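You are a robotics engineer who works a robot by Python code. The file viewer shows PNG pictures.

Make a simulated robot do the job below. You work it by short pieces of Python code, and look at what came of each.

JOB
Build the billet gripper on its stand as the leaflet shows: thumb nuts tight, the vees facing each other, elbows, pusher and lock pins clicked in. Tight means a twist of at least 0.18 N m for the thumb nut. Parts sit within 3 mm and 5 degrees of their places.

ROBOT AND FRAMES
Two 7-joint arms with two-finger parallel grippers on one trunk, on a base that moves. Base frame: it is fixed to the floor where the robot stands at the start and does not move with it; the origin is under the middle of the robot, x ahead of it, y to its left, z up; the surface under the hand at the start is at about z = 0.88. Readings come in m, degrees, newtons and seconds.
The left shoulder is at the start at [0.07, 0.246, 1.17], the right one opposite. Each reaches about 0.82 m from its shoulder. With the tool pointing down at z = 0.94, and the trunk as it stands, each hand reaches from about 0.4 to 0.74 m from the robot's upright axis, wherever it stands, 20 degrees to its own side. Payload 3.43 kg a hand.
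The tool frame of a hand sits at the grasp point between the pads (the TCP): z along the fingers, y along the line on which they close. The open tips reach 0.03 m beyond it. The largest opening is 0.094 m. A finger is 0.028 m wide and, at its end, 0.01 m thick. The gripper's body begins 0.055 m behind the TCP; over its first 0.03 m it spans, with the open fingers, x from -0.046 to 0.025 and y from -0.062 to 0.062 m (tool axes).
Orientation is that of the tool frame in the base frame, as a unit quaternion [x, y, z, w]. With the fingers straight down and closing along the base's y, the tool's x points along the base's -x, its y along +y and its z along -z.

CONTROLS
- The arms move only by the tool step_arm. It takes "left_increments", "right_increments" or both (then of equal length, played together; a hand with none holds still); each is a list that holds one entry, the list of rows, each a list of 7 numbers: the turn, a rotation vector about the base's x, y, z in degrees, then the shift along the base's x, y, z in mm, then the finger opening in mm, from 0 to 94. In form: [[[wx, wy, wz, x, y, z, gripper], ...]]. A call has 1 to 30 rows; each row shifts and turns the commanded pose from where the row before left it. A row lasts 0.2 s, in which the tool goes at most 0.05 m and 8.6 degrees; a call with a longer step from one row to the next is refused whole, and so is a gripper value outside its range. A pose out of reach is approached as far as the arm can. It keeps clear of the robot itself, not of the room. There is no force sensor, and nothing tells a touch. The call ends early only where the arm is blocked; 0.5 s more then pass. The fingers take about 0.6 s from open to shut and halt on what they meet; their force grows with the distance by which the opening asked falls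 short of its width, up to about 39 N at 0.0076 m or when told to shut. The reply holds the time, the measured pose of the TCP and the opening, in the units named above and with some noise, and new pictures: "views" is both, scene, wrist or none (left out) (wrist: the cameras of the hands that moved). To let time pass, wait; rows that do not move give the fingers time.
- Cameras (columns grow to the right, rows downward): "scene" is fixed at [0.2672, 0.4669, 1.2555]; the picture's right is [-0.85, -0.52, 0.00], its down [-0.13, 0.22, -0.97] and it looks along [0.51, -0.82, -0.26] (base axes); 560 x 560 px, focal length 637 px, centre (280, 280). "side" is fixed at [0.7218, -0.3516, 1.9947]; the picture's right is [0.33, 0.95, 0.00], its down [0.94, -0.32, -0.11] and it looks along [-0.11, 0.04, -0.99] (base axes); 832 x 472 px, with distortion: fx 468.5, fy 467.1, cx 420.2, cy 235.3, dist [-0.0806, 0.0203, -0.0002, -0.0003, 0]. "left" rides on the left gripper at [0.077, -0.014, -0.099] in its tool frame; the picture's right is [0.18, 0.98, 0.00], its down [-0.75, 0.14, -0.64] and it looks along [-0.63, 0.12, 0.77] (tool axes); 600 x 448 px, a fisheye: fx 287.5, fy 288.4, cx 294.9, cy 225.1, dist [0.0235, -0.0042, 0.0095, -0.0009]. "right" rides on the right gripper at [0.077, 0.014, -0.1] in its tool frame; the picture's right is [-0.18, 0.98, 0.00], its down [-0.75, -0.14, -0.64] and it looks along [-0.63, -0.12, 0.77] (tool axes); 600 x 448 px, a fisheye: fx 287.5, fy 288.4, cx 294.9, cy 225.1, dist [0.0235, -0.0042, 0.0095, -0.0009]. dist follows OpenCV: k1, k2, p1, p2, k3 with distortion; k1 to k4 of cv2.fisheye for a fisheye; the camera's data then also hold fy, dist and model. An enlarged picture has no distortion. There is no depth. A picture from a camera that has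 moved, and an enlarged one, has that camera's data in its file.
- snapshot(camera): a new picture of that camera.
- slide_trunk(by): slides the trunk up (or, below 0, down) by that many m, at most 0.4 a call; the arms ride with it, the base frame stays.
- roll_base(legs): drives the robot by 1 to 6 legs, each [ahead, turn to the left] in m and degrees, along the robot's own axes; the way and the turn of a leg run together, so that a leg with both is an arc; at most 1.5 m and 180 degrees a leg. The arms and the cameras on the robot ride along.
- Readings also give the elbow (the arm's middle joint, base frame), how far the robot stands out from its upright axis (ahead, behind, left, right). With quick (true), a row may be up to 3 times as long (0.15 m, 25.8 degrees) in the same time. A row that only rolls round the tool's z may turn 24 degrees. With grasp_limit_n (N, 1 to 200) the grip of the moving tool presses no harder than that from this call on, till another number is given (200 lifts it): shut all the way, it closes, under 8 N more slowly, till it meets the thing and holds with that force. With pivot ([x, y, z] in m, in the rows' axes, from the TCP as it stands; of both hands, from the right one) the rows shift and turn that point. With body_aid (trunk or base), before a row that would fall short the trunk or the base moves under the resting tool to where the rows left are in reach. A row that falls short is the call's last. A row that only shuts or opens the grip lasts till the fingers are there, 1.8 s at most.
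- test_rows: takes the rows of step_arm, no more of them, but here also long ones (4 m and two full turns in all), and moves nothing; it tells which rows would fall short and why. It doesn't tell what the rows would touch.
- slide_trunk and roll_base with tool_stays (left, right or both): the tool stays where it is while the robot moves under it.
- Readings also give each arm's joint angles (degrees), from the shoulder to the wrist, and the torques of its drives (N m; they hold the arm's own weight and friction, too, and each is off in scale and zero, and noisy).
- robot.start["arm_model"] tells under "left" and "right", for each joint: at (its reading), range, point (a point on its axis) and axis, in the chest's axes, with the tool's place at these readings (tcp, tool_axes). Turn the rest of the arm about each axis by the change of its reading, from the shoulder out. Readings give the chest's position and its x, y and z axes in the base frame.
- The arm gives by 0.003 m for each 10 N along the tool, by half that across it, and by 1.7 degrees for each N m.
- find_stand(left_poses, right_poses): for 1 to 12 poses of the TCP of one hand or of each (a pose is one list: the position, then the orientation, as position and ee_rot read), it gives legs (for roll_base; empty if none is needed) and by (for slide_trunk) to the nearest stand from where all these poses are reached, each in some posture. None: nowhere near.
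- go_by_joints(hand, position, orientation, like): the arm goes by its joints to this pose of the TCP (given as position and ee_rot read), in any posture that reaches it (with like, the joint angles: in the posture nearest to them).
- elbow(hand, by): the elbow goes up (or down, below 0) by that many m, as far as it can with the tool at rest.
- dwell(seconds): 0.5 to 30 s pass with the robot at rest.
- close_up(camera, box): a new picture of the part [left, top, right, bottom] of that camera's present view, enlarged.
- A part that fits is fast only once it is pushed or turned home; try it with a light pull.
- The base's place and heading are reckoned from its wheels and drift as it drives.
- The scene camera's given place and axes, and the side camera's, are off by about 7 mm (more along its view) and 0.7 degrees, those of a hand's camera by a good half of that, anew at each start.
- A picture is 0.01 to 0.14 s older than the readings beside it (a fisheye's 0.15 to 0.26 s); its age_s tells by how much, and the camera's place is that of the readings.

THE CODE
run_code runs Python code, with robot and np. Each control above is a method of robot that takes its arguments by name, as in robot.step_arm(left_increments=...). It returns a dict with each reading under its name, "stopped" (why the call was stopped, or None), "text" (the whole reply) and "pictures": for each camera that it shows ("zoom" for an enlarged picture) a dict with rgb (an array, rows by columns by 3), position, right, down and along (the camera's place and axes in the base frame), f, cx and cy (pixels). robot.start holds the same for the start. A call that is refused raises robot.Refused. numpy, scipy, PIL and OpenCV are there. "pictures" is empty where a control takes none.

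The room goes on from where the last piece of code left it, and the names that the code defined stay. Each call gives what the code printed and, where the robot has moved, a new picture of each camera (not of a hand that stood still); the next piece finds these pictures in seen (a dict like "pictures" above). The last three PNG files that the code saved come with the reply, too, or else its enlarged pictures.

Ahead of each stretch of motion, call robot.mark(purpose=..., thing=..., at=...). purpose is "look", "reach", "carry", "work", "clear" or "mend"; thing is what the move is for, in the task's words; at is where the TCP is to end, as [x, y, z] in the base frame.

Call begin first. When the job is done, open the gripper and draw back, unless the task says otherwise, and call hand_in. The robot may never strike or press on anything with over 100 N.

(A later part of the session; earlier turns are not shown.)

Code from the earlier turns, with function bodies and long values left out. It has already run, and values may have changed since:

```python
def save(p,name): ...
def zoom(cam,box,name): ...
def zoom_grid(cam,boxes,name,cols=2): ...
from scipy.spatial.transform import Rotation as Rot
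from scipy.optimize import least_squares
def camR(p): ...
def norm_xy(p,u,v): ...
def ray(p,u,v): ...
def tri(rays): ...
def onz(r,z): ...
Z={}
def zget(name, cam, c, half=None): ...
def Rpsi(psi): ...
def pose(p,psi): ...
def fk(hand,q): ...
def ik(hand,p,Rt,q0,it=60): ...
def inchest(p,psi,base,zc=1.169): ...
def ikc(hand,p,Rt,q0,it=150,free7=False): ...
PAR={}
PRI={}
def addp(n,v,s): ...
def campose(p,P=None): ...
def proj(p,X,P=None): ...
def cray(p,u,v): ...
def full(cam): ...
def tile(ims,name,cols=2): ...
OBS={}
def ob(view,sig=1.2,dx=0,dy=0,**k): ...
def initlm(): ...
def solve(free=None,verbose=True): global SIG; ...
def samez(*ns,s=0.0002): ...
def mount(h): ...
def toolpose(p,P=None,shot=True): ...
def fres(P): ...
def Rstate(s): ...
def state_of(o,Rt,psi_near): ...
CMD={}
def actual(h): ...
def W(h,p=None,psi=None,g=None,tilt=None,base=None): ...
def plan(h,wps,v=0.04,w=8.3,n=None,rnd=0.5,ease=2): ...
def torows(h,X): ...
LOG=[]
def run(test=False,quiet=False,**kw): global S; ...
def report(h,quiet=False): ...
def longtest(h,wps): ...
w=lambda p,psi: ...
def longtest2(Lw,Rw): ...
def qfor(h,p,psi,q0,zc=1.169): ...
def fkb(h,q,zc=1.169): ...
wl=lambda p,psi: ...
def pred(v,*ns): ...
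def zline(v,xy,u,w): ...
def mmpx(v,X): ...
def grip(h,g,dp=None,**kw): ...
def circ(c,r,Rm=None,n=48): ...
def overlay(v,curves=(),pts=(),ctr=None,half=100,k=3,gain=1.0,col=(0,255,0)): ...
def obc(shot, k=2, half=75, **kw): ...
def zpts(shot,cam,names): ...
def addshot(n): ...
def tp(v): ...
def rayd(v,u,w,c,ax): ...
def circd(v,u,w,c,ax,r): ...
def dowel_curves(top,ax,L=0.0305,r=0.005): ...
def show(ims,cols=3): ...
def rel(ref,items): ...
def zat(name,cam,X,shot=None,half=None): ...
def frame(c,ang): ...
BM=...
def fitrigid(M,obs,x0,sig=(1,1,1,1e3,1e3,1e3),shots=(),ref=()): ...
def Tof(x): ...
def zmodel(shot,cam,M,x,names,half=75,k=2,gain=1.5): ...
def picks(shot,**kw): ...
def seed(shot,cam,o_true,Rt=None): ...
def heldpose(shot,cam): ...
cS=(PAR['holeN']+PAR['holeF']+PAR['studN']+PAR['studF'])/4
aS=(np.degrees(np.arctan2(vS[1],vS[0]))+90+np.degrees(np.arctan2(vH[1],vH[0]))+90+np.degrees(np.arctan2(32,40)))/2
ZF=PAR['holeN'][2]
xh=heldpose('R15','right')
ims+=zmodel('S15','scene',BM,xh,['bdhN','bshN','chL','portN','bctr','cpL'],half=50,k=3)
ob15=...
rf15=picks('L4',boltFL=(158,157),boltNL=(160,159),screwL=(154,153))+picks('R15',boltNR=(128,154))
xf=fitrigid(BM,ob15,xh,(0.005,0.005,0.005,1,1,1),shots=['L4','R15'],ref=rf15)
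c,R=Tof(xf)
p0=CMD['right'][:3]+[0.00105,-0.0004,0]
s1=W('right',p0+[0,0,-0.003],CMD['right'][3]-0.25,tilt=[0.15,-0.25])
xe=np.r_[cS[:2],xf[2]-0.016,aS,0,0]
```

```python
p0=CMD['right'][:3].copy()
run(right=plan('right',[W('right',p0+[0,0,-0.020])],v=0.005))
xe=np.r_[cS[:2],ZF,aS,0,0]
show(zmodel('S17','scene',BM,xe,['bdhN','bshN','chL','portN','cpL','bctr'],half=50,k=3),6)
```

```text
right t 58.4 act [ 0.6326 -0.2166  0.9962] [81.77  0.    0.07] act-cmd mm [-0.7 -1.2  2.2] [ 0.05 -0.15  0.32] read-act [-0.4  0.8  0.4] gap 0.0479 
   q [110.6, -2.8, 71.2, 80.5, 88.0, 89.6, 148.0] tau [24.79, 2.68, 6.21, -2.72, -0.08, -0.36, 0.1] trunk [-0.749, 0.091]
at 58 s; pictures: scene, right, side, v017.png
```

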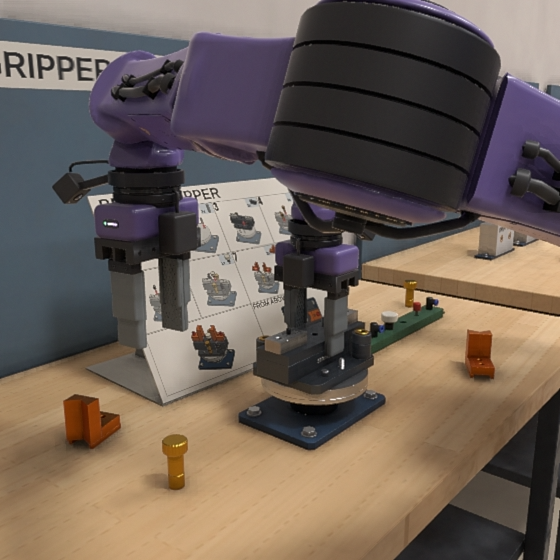

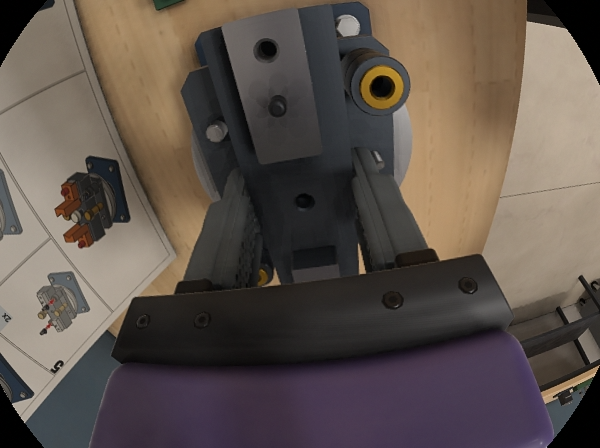

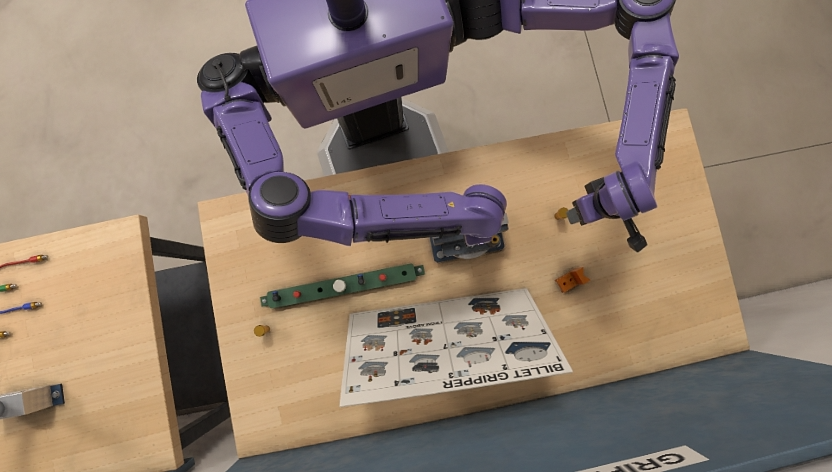

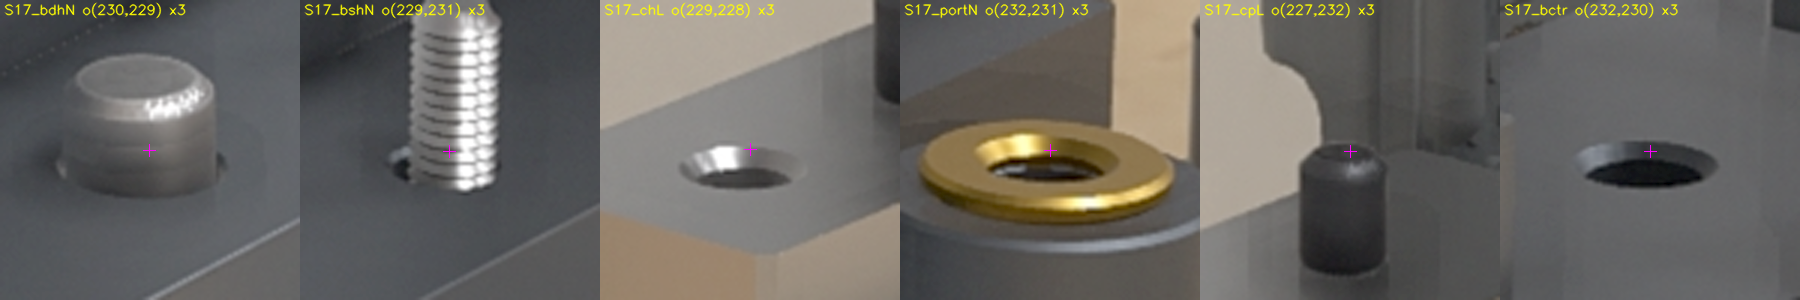

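```python
ob17=picks('S17',bdhN=(142,166),chL=(143,167),portN=(147,163),cpL=(143,153),bctr=(147,164))
xB=fitrigid(BM,ob17,np.r_[cS[:2],ZF-0.001,aS,0,0],(0.0004,0.0004,0.002,0.3,0.02,0.02))
p0=CMD['right'][:3].copy()
robot.mark(purpose='clear',thing='gripper body',at=list(map(float,p0+[0,0,0.06])))
run(right=np.array([W('right',p0+[0,0,0.0015],g=56),W('right',p0+[0,0,0.003],g=64)]),quiet=True)
hB=np.r_[PAR['nutB'][:2]+[-0.002,0],0.982]; hA=np.r_[PAR['nutA'][:2]+[0.001,0.0005],0.982]
robot.mark(purpose='reach',thing='thumb nuts, one in each hand',at=[float(hB[0]),float(hB[1]),0.948])
XR=plan('right',[W('right',[p0[0],p0[1],1.07],tilt=[0,0]),W('right',[hB[0],hB[1]+0.03,1.04],235,48,[0,0]),W('right',hB,250,48,[0,0])],v=0.04,rnd=0.4)
XL=plan('left',[W('left',hA,215,48)],n=len(XR))
print(XR[:5]); run(test=True,left=XL,right=XR)
```

```text
fit [ 0.6325 -0.2149  0.9382] [81.99 -0.    0.  ] +- [0.2 0.4 0.2] [0.15 0.02 0.02]
 res [0.2, -0.6, 0.1, -1.6, 0.1, 0.1, 0.3, 3.7, -0.3, -0.0]
[[ 0.6333 -0.2155  1.0098 81.7246  0.1237 -0.2061 64.    ]
 [ 0.6333 -0.2155  1.0354 81.7246  0.071  -0.1184 64.    ]
 [ 0.6342 -0.2221  1.0634 83.8117  0.0127 -0.0212 63.7821]
 [ 0.6369 -0.2435  1.0683 90.5018  0.      0.     63.0838]
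 [ 0.6402 -0.2689  1.0667 98.4767  0.      0.     62.2513]]
25 rows every row is in reach
at 60 s; pictures: scene, right, side
```

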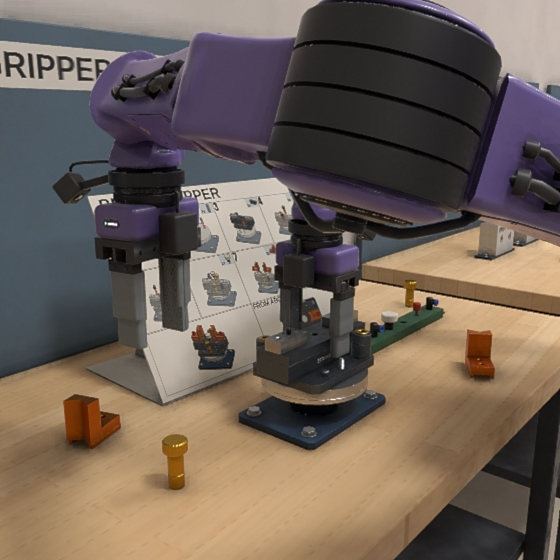

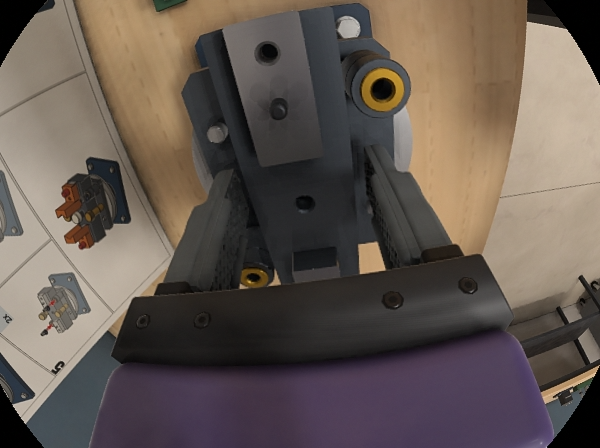

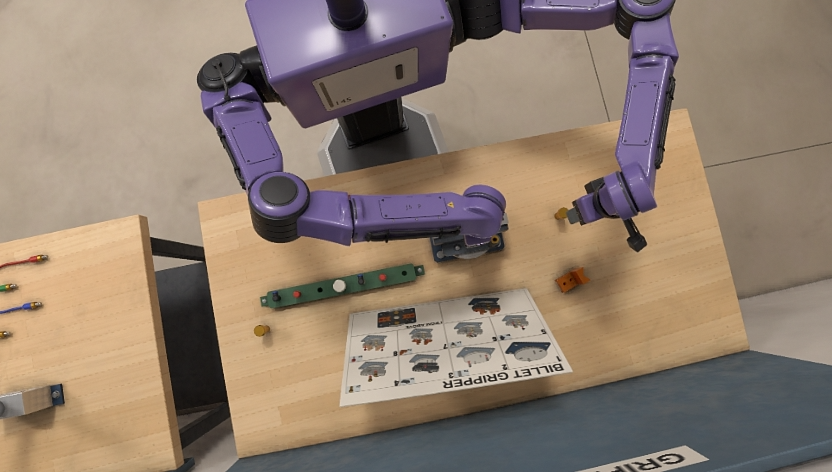

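```python
run(left=XL,right=XR)
seed('R18','right',CMD['right'][:3]+[0.002,0,-0.001]); seed('L18','left',CMD['left'][:3]+[-0.001,-0.0005,-0.001])
zat('r18','right',PAR['nutB'],'R18'); zat('l18','left',PAR['nutA'],'L18')
zat('sc18a','scene',PAR['nutA']+[0,0,0.01]); zat('sc18b','scene',PAR['nutB']+[0,0,0.01])
print(proj(Z['r18'],PAR['nutB']),proj(Z['l18'],PAR['nutA']),proj(Z['sc18a'],PAR['nutA']),proj(Z['sc18b'],PAR['nutB']))
show([overlay(v,[circ(PAR[n],0.0123)],k=1) for v,n in (('l18','nutA'),('r18','nutB'),('sc18a','nutA'),('sc18b','nutB'))],2)
```

```text
left t 65.2 act [0.6735 0.0102 0.9826] [214.86  -0.01  -0.02] act-cmd mm [ 1.9 -0.4  0.6] [-0.14 -0.01 -0.02] read-act [-1.5  1.   0.2] gap 0.049 
   q [117.2, 67.5, 58.8, 106.6, 68.1, 98.1, 40.9] tau [11.4, -4.39, 9.14, -1.65, -0.15, -0.07, -0.06] trunk [-0.749, 0.091]
right t 65.2 act [ 0.6974 -0.7336  0.981 ] [249.92   0.29   0.03] act-cmd mm [ 1.2  0.6 -1. ] [-0.08  0.29  0.03] read-act [-0.9 -0.5  0.4] gap 0.0481 
   q [128.7, 64.4, 41.4, 93.6, 78.3, 91.4, -77.0] tau [18.84, -4.28, 5.75, -1.11, -0.02, -0.13, 0.03] trunk [-0.749, 0.091]
[295.7424 317.1316] [302.9788 309.6876] [280.904  334.6104] [277.5758 308.5413]
at 65 s; pictures: scene, right, left, side, v018.png
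```

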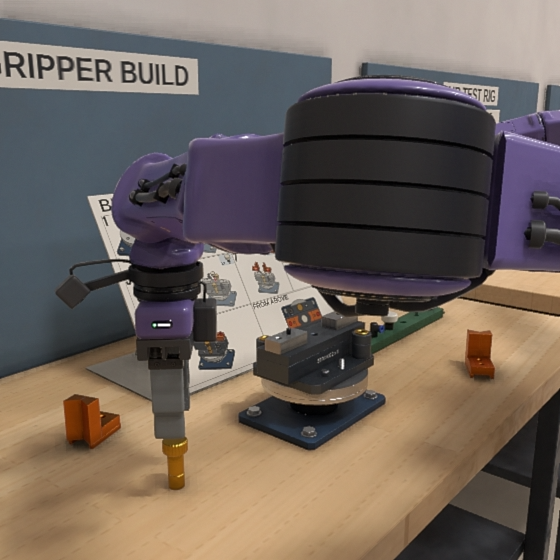

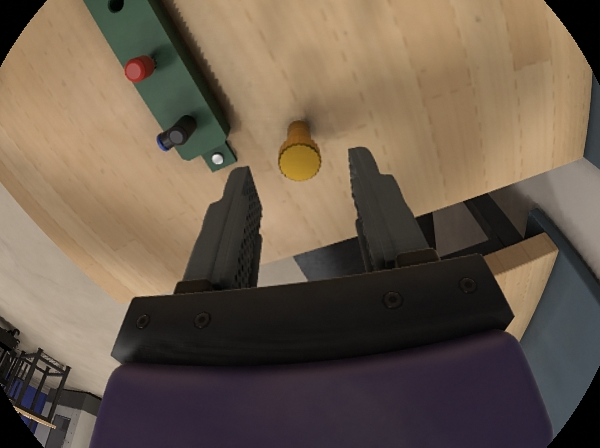

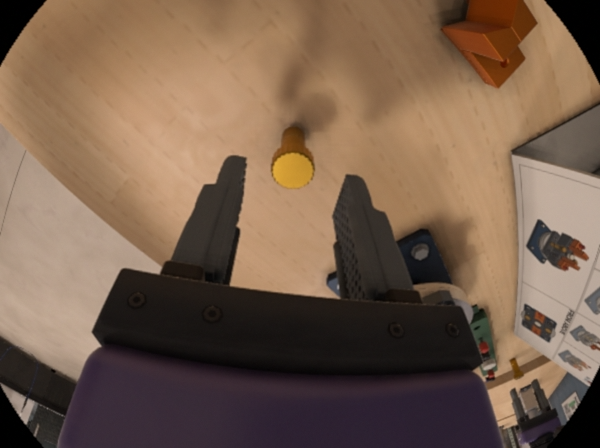

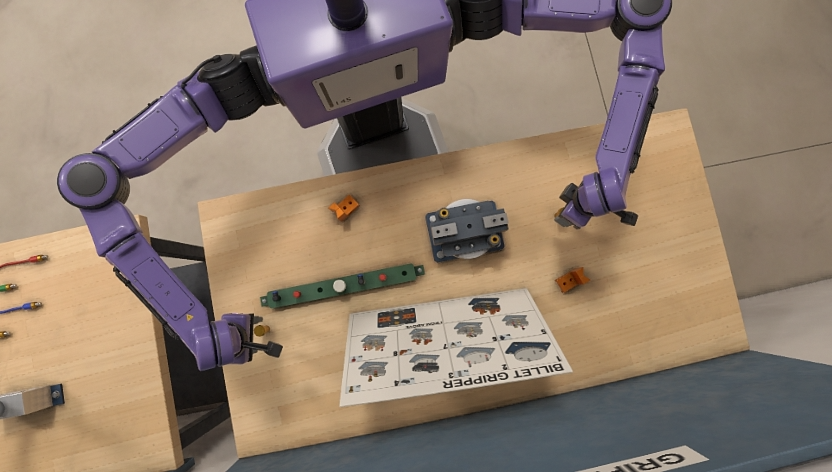

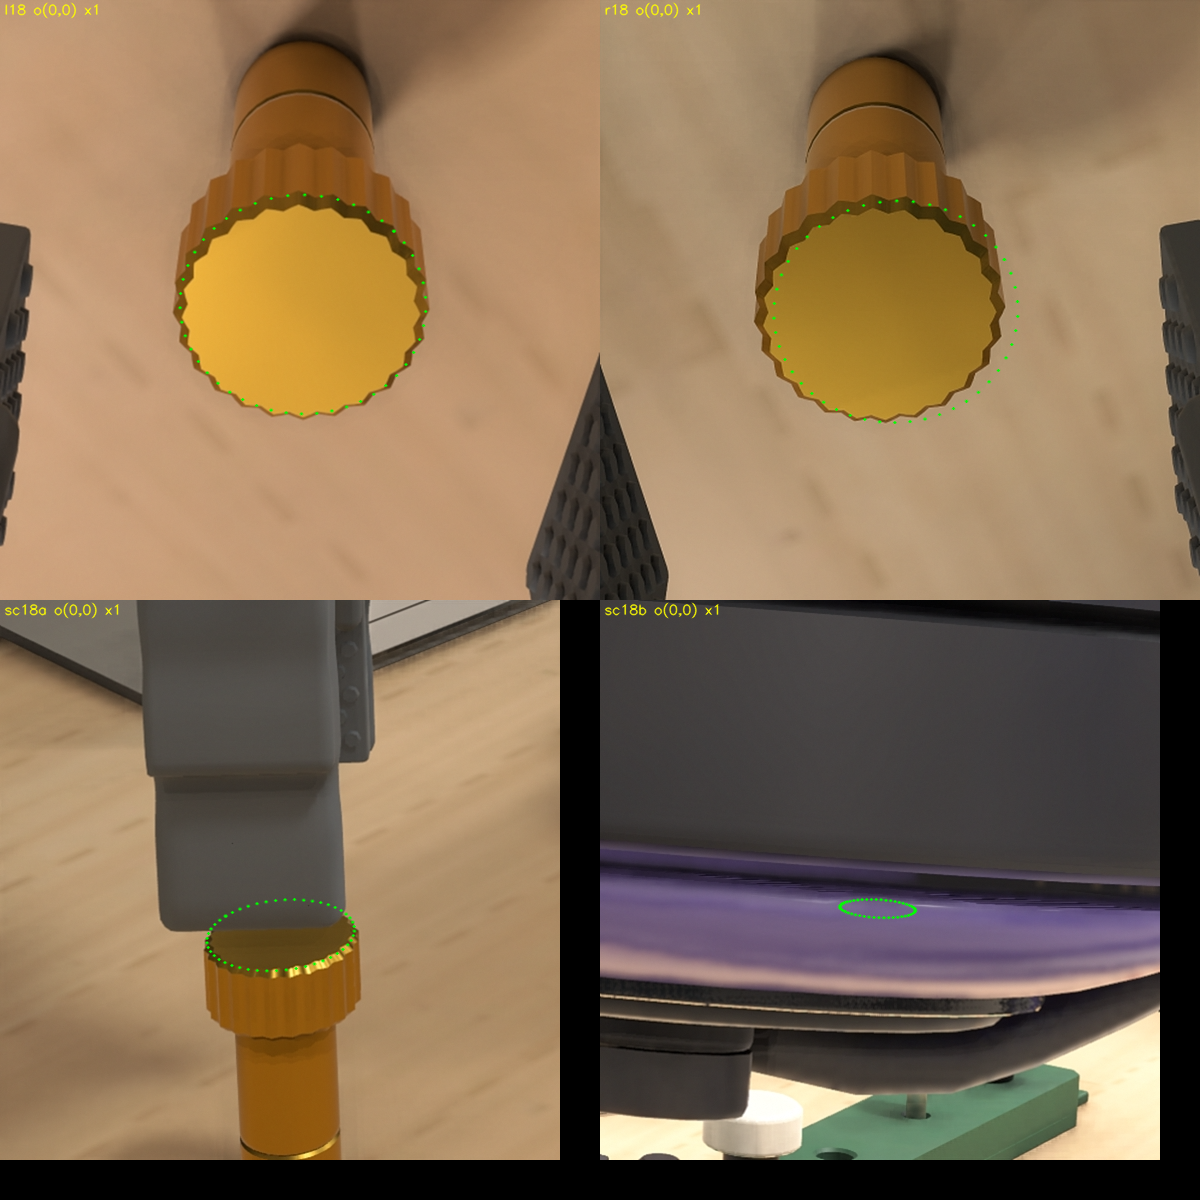

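```python
def offs(v,u,w,z):
    o,R=toolpose(Z[v]); X=onz(cray(Z[v],u,w),z); d=X-(o+R[:,2]*(z-o[2])/R[2,2]); print(v,'offset base mm',(d*1000).round(1),'tool',(R.T@d*1000).round(1),'tool z',o[2].round(4),'mm/px',round(mmpx(v,X),4)); return d
dl=offs('l18',302,310.5,0.932); dr=offs('r18',279.5,315,0.932)
pl=CMD['left'][:3]+dl; pr=CMD['right'][:3]+dr
zl=-(toolpose(Z['l18'])[0][2]-0.9475); zr=-(toolpose(Z['r18'])[0][2]-0.9475)
run(left=plan('left',[W('left',pl+[0,0,zl],g=36)],v=0.015),right=plan('right',[W('right',pr+[0,0,zr],g=36)],v=0.015),quiet=True)
seed('R19','right',np.r_[PAR['nutB'][:2],0.9475]); seed('L19','left',np.r_[PAR['nutA'][:2],0.9475])
zat('r19','right',PAR['nutB']-[0,0,0.012],'R19'); zat('l19','left',PAR['nutA']-[0,0,0.012],'L19'); zat('sc19','scene',PAR['nutA'])
def nutc(top,ax=np.array([0,0,1.])):
    Rm=Rot.align_vectors([ax],[[0,0,1]])[0].as_matrix(); top=np.array(top)
    return [circ(top,0.0123,Rm),circ(top-ax*0.0378,0.0085,Rm),circ(top-ax*0.0527,0.0085,Rm)]
show([overlay(v,nutc(PAR[n]),k=1) for v,n in (('l19','nutA'),('r19','nutB'),('sc19','nutA'))],3)
```

```text
l18 offset base mm [-0.   0.1  0. ] tool [ 0.  -0.1 -0. ] tool z 0.981 mm/px 0.1
r18 offset base mm [-1.2  0.9  0. ] tool [ 0.4 -1.4  0. ] tool z 0.981 mm/px 0.1008
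at 67 s; pictures: scene, right, left, side, v019.png
```

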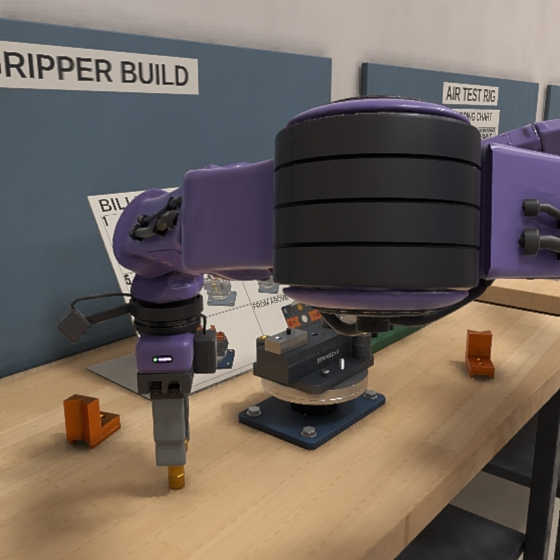

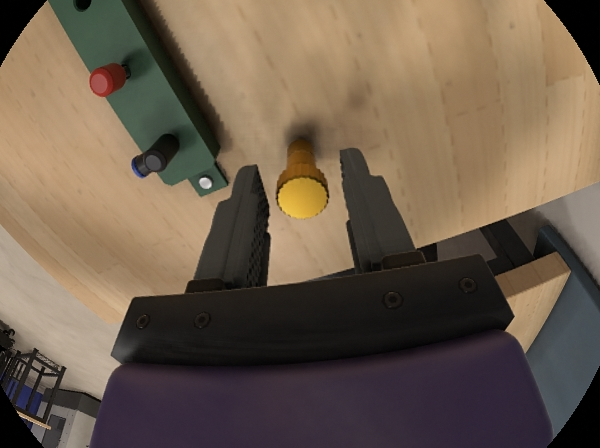

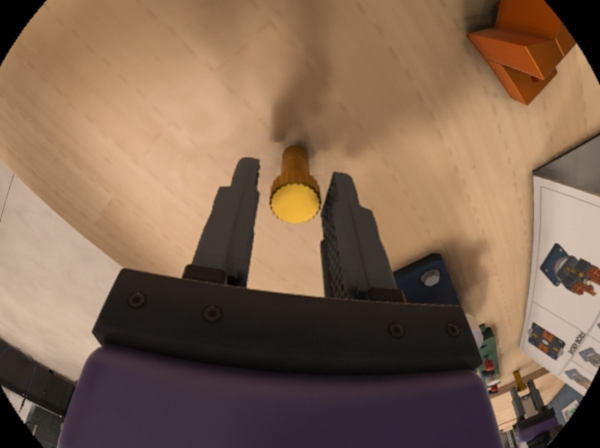

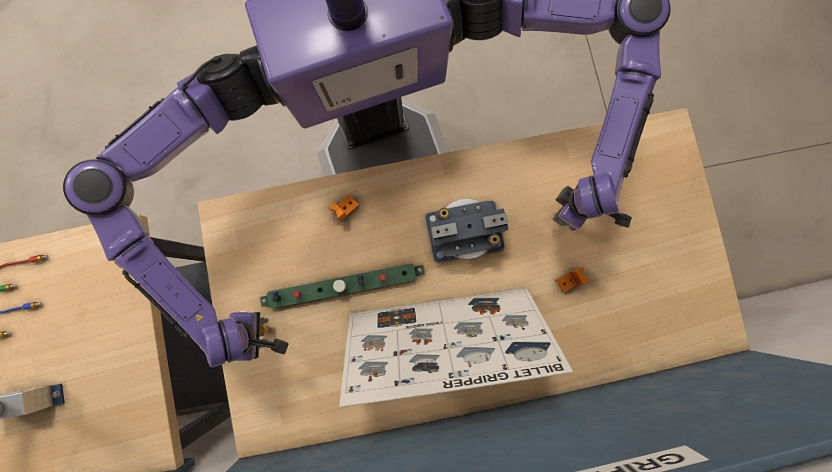

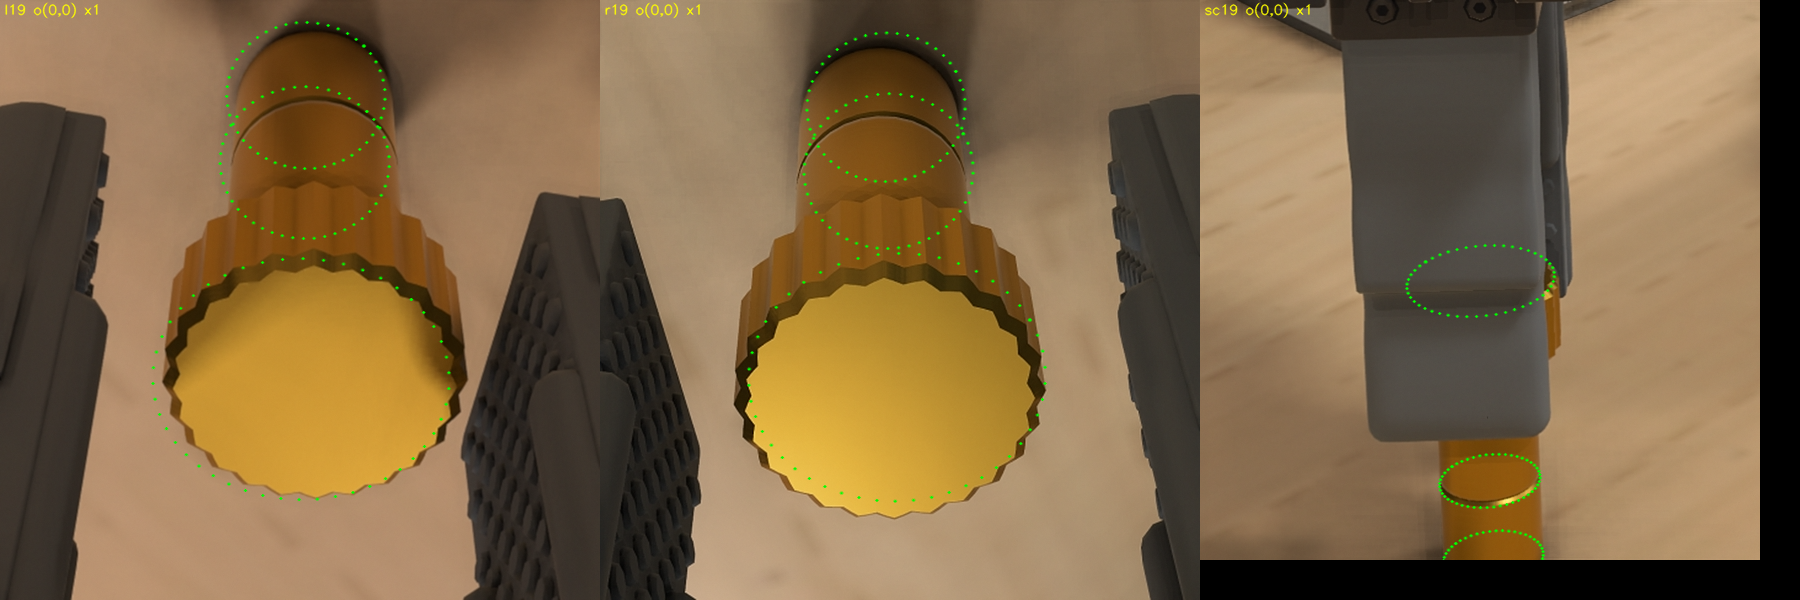

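```python
def nutfit(v,ctr,width,apex=None,Rk=0.01305):
    p=Z[v]; o,R=toolpose(p)
    def res(x):
        top=o+R@x; up=-R[:,2]
        u=proj(p,circ(top-up*0.001,Rk,R,360)); r=list(proj(p,top)-ctr)+[(u[:,0].max()-u[:,0].min()-width)/1.0]
        if apex is not None: r.append((proj(p,circ(top-up*0.0378,0.0084,R,360))[:,1].min()-apex)/2)
        return r
    s=least_squares(res,[0,0,0.0155],x_scale=1e-3); print(v,'nut top in tool mm',(s.x*1000).round(1),np.round(s.fun,1)); return s.x
nutfit('l19',(314,381),304,98); nutfit('r19',(290,397),311,114); nutfit('l18',(302,310.5),256,92); nutfit('r18',(279.5,315),250,104)
o,R=toolpose(Z['l19'])
print(proj(Z['sc19'],[o+R@[sx*0.014,sy*0.027,0.03] for sx in(-1,1) for sy in (-1,1)]))
print([ (l['h'],((l['pos']-l['cmd'][:3])*1000).round(1),((l['act'][:3]-l['cmd'][:3])*1000).round(1)) for l in LOG[-4:]])
```

```text
l19 nut top in tool mm [-2.1  1.6 19.6] [ 0.   1.2 -1.1 -2.7]
r19 nut top in tool mm [-1.6 -0.8 16.1] [ 0.   1.2 -1.2 -2.9]
l18 nut top in tool mm [-1.7  0.2 51.8] [ 0.   1.2 -1.1 -2.7]
r18 nut top in tool mm [-2.3 -1.9 54.2] [ 0.   0.7 -0.6 -1.6]
[[353.9778 437.779 ]
 [379.9988 277.2315]
 [180.8537 443.1669]
 [220.3141 281.8414]]
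[('left', array([0.4, 0.6, 0.8]), array([ 1.9, -0.4,  0.6])), ('right', array([ 0.2,  0.1, -0.6]), array([ 1.2,  0.6, -1. ])), ('left', array([0.8, 1.7, 1.1]), array([0.9, 1.9, 2.1])), ('right', array([ 1.8,  0.2, -0.8]), array([ 1. ,  0.6, -1.9]))]
at 67 s; pictures: none, as the robot has not moved
```

```python
def tool2base(h,d): return Rstate(CMD[h]).apply(np.array(d)/1000)
sl=W('left',CMD['left'][:3]+tool2base('left',[-1.2,1.1,0]),g=30); sr=W('right',CMD['right'][:3]+tool2base('right',[-0.8,-0.5,-1.5]),g=30)
run(left=np.array([sl,W('left',g=0,base=sl)]),right=np.array([sr,W('right',g=0,base=sr)]))
seed('R20','right',np.r_[PAR['nutB'][:2],0.9475]); seed('L20','left',np.r_[PAR['nutA'][:2],0.9475])
zat('r20','right',PAR['nutB']-[0,0,0.012],'R20'); zat('l20','left',PAR['nutA']-[0,0,0.012],'L20')
show([overlay(v,nutc(PAR[n]),k=1) for v,n in (('l20','nutA'),('r20','nutB'))],3)
pl=CMD['left'][:3].copy(); pr=CMD['right'][:3].copy()
hN=np.r_[PAR['studN'][:2],0.9634+0.008+0.0682]
XL=plan('left',[W('left',pl+[0,0,0.05],222),W('left',[0.60,-0.08,1.085],255),W('left',[hN[0],hN[1],1.085],288),W('left',hN,290)],v=0.035,rnd=0.4)
XR=plan('right',[W('right',pr+[0,0,0.06],258),W('right',[0.68,-0.47,1.07],360)],v=0.035)
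print(len(XL),len(XR)); run(test=True,left=XL,right=XR)
longtest2([XL[5],XL[-1],W('left',hN,150),W('left',hN,10),W('left',hN,-25)],[XR[5],XR[-1]])
```

```text
left t 67.6 act [0.6714 0.0092 0.9513] [214.92  -0.01   0.14] act-cmd mm [0.2 0.  2.8] [-0.08 -0.01  0.14] read-act [ 0.2  1.3 -0.7] gap 0.0239 
   q [113.7, 67.3, 57.9, 106.6, 67.9, 93.2, 43.5] tau [12.19, -3.08, 9.65, -1.44, -0.07, -0.01, -0.06] trunk [-0.749, 0.091]
right t 67.6 act [ 0.6952 -0.7331  0.9487] [249.96   0.16  -0.04] act-cmd mm [ 0.9  0.9 -1.3] [-0.04  0.16 -0.04] read-act [-1.3 -1.1  0.2] gap 0.0237 
   q [124.6, 64.6, 41.3, 94.0, 78.6, 86.3, -74.4] tau [19.56, -4.7, 5.98, -1.69, 0.09, -0.16, -0.02] trunk [-0.749, 0.091]
13 17
17 rows every row is in reach
every row is in reach
at 68 s; pictures: scene, right, left, side, v020.png
```

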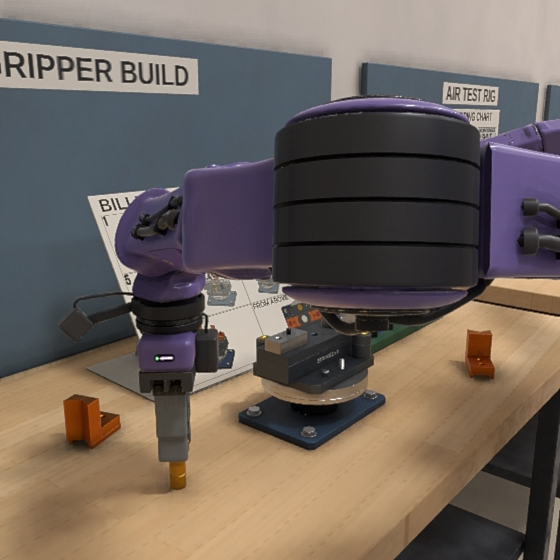

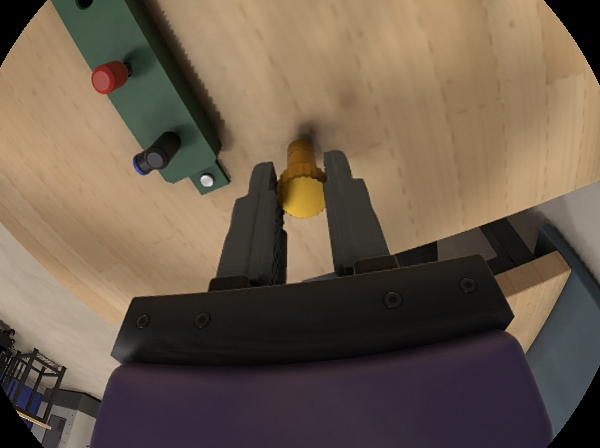

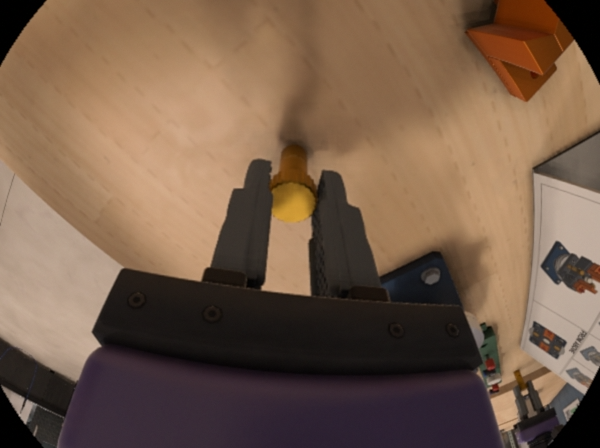

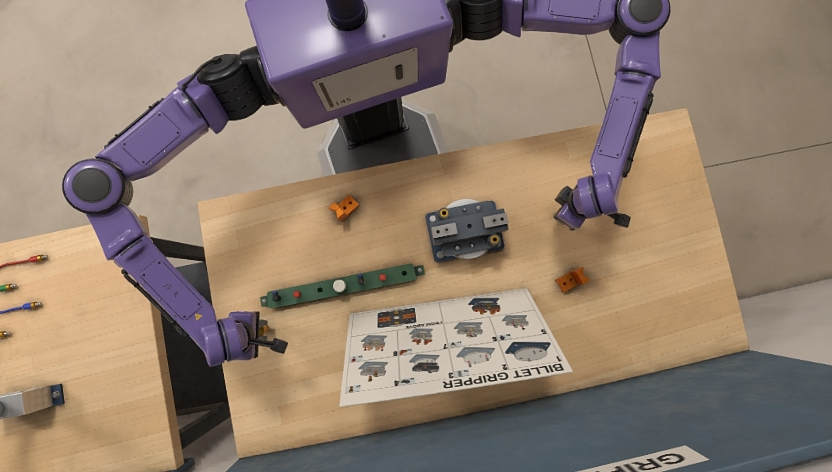

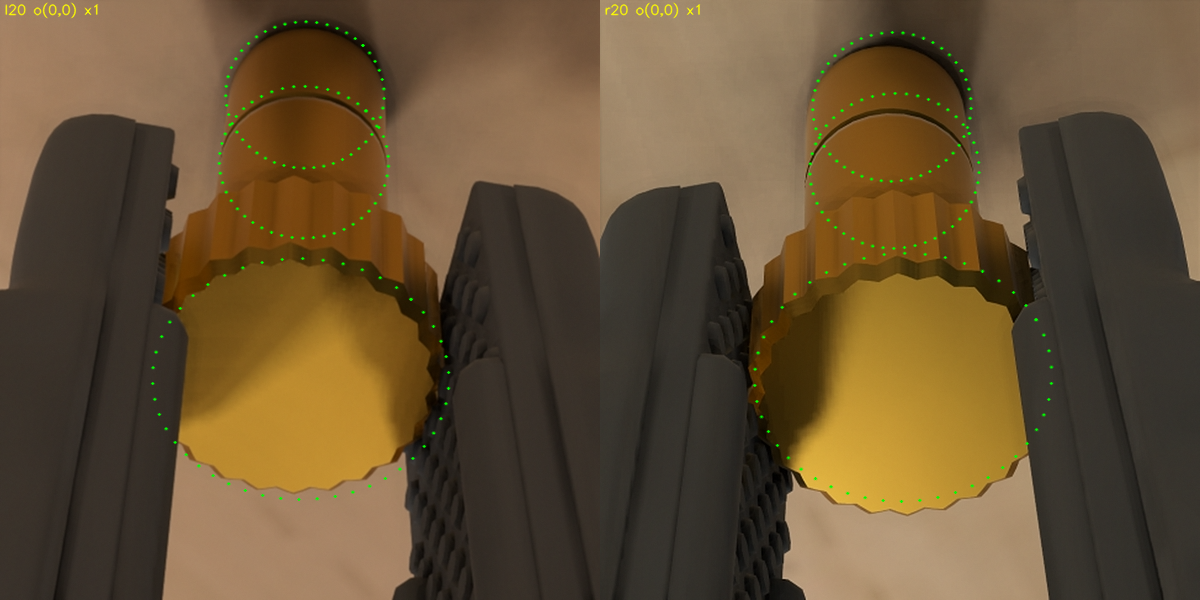

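```python
robot.mark(purpose='carry',thing='thumb nuts (left one onto the near stud)',at=[float(hN[0]),float(hN[1]),1.031])
XL=plan('left',[W('left',pl+[0,0,0.05],222),W('left',[0.60,-0.08,1.085],255),W('left',[hN[0],hN[1],1.085],288),W('left',hN,290)],v=0.035,rnd=0.4,n=17)
run(left=XL,right=XR)
seed('R21','right',CMD['right'][:3]+[0.001,0,-0.001]); seed('L21','left',CMD['left'][:3]+[0,0,0])
c=PAR['studN']+[0,0,0.008]
zat('r21','right',c,'R21'); zat('l21','left',c+[0,0,0.01],'L21'); zat('sc21','scene',c)
o,R=toolpose(Z['l21']); top=o+R@[0,0,0.0155]
cur=nutc(top,-R[:,2])+[circ(PAR['studN'],0.002)]
show([overlay('l21',cur,k=1),overlay('r21',cur,ctr=c,half=100,k=3,gain=1.4),overlay('sc21',cur,ctr=c,half=100,k=3,gain=1.4)],3)
BM['bdhN_top']=np.array([0.032,0.040,0.0188]); BM['bdhF_top']=np.array([-0.032,-0.040,0.0188])
show(zmodel('L21','left',BM,xB,['bdhN_top','chL','portN','portF','cpL','bctr'],half=100,k=1.5)+zmodel('R21','right',BM,xB,['boltNR','boltFR','chR','portN','bctr','chL']),6)
```

```text
left t 71.5 act [ 0.5922 -0.21    1.0406] [290.05  -0.     0.16] act-cmd mm [ 0.6 -0.7  1. ] [ 0.05 -0.    0.16] read-act [ 0.7 -1.1 -1. ] gap 0.0239 
   q [111.9, 44.0, 78.0, 120.2, 73.3, 102.9, 152.2] tau [12.15, -1.05, 8.82, -3.01, -0.11, 0.0, -0.04] trunk [-0.749, 0.091]
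right t 71.5 act [ 0.6808 -0.4705  1.0694] [359.92  -0.18   0.21] act-cmd mm [ 0.8 -0.5 -0.6] [-0.08 -0.18  0.21] read-act [ 1.2 -2.   0.4] gap 0.0241 
   q [128.8, 35.6, 57.2, 100.4, 91.3, 93.7, -156.0] tau [22.07, -1.39, 5.61, -3.58, 0.08, -0.1, 0.07] trunk [-0.749, 0.091]
at 72 s; pictures: scene, right, left, side, v021.png, v022.png
```

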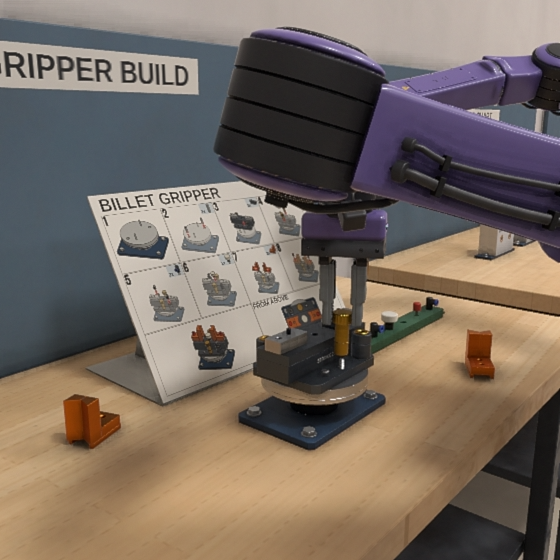

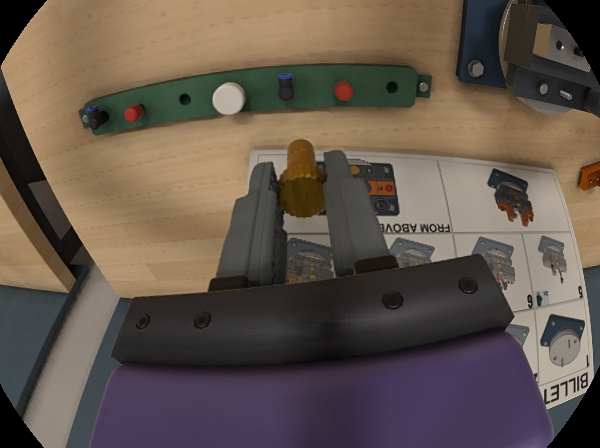

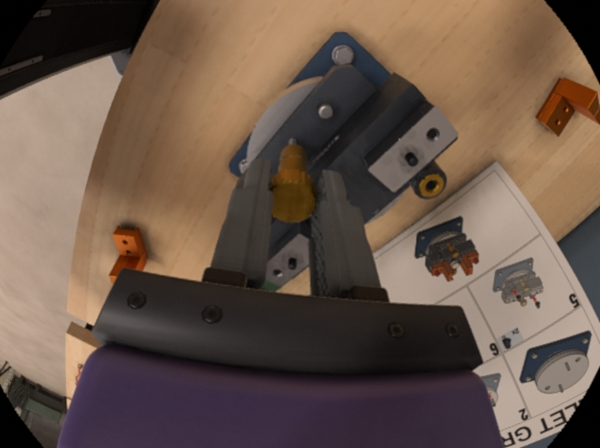

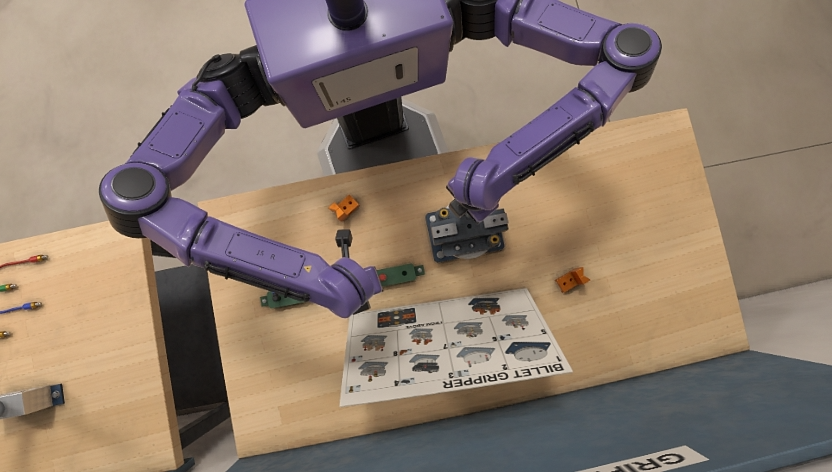

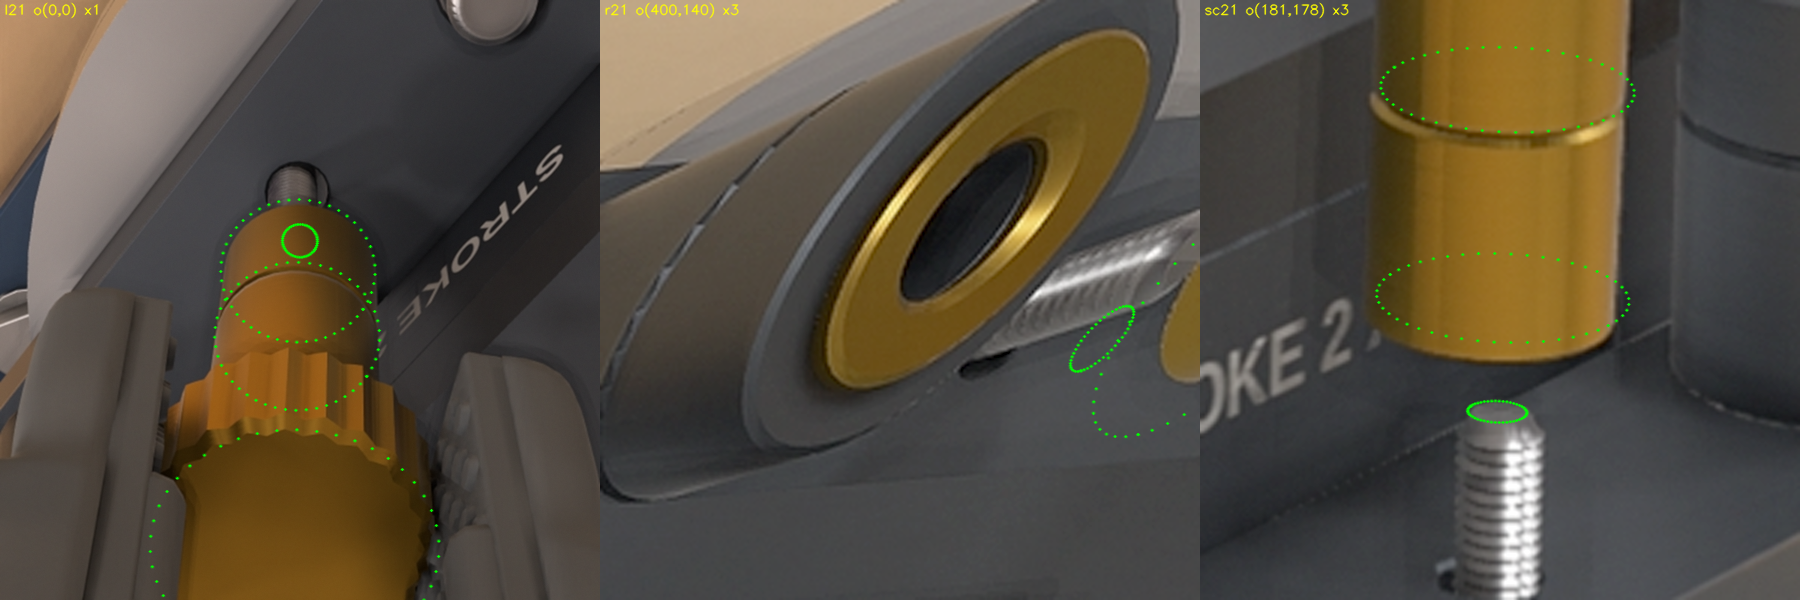

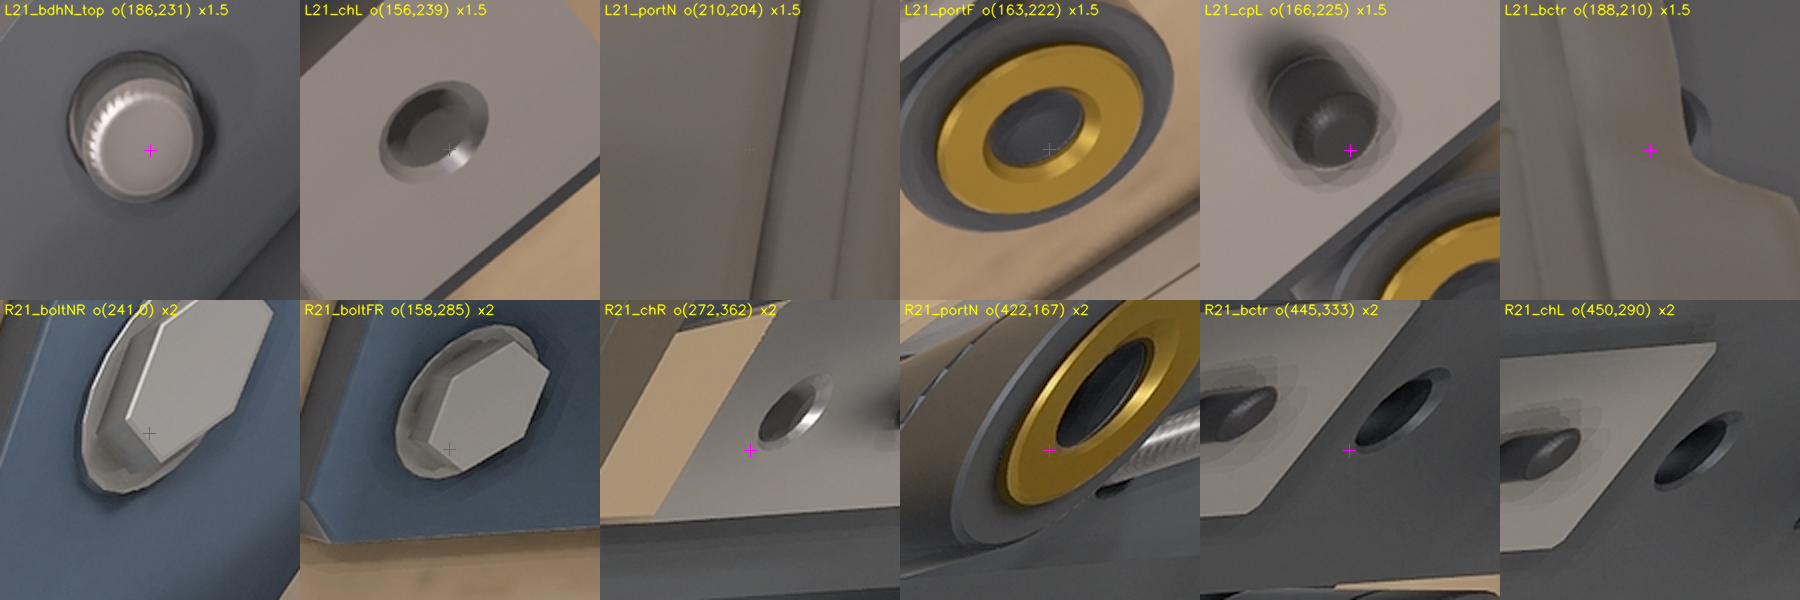

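```python
cB_,RB_=Tof(xB)
for n in BM: addp('B_'+n,cB_+RB_@BM[n],0.0004)
def addpk(pk,pre='B_',sig=1.2):
    for v,n,u,w in pk: OBS[(v,pre+n if n in BM else n)]=(u,w,sig)
addpk(picks('L21',bdhN_top=(148,145),chL=(134,132),portF=(141,133),cpL=(141,139)))
addpk(picks('R21',boltFR=(189,106),chR=(195,111),portN=(206,91),bctr=(203,110)))
addpk(ob17[:3]+ob17[4:])
show(zmodel('D21','side',BM,xB,['bdhF_top','chR','portN','portF','chL','bctr'],half=37,k=4),6)
def fitcyl(items,x0,sig=(0.01,0.01,0.01,2,2)):
    """x: point on the axis (h=0), tilt x,y in deg. items: ('p',view,u,v,h) centre, ('c',view,u,v,h,r) rim point, ('s',view,u,v,r) outline point"""
    x0=np.array(x0,float)
    def res(x):
        ax=Rot.from_rotvec(np.radians([x[3],x[4],0])).apply([0,0,1.]); out=list((x-x0)/sig)
        for it in items:
            k,v,u,w=it[:4]; m=mmpx(v,x[:3])/1000
            if k=='p': out+=list(proj(Z[v],x[:3]+ax*it[4])-[u,w])
            elif k=='c':
                U=proj(Z[v],circ(x[:3]+ax*it[4],it[5],Rot.from_rotvec(np.radians([x[3],x[4],0])).as_matrix(),180))
                i=np.argmin(np.linalg.norm(U[:-1]-[u,w],axis=1)); t=U[i+1]-U[(i-1)%180]; t/=np.linalg.norm(t); d=U[i]-[u,w]; out.append(t[0]*d[1]-t[1]*d[0])
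            else: out.append((rayd(v,u,w,x[:3],ax)-it[4])/m)
        return np.array(out)
    s=least_squares(res,x0,x_scale=[1e-3]*3+[.5]*2,diff_step=None); sd=np.sqrt(np.diag(np.linalg.pinv(s.jac.T@s.jac)))
    print('axis pt',s.x[:3],'tilt',s.x[3:].round(2),'+-',(sd[:3]*1000).round(2),sd[3:].round(2),'res',s.fun[5:].round(1)); return s.x
zat('sc21b','scene',PAR['studN']+[0,0,0.035]); zat('l21b','left',PAR['studN']+[0,0,0.045],'L21')
show([overlay('sc21b',k=1.5,gain=1.4),overlay('l21b',k=1.4,gain=1.4)])
```

```text
at 72 s; pictures: v023.png, v024.png
```

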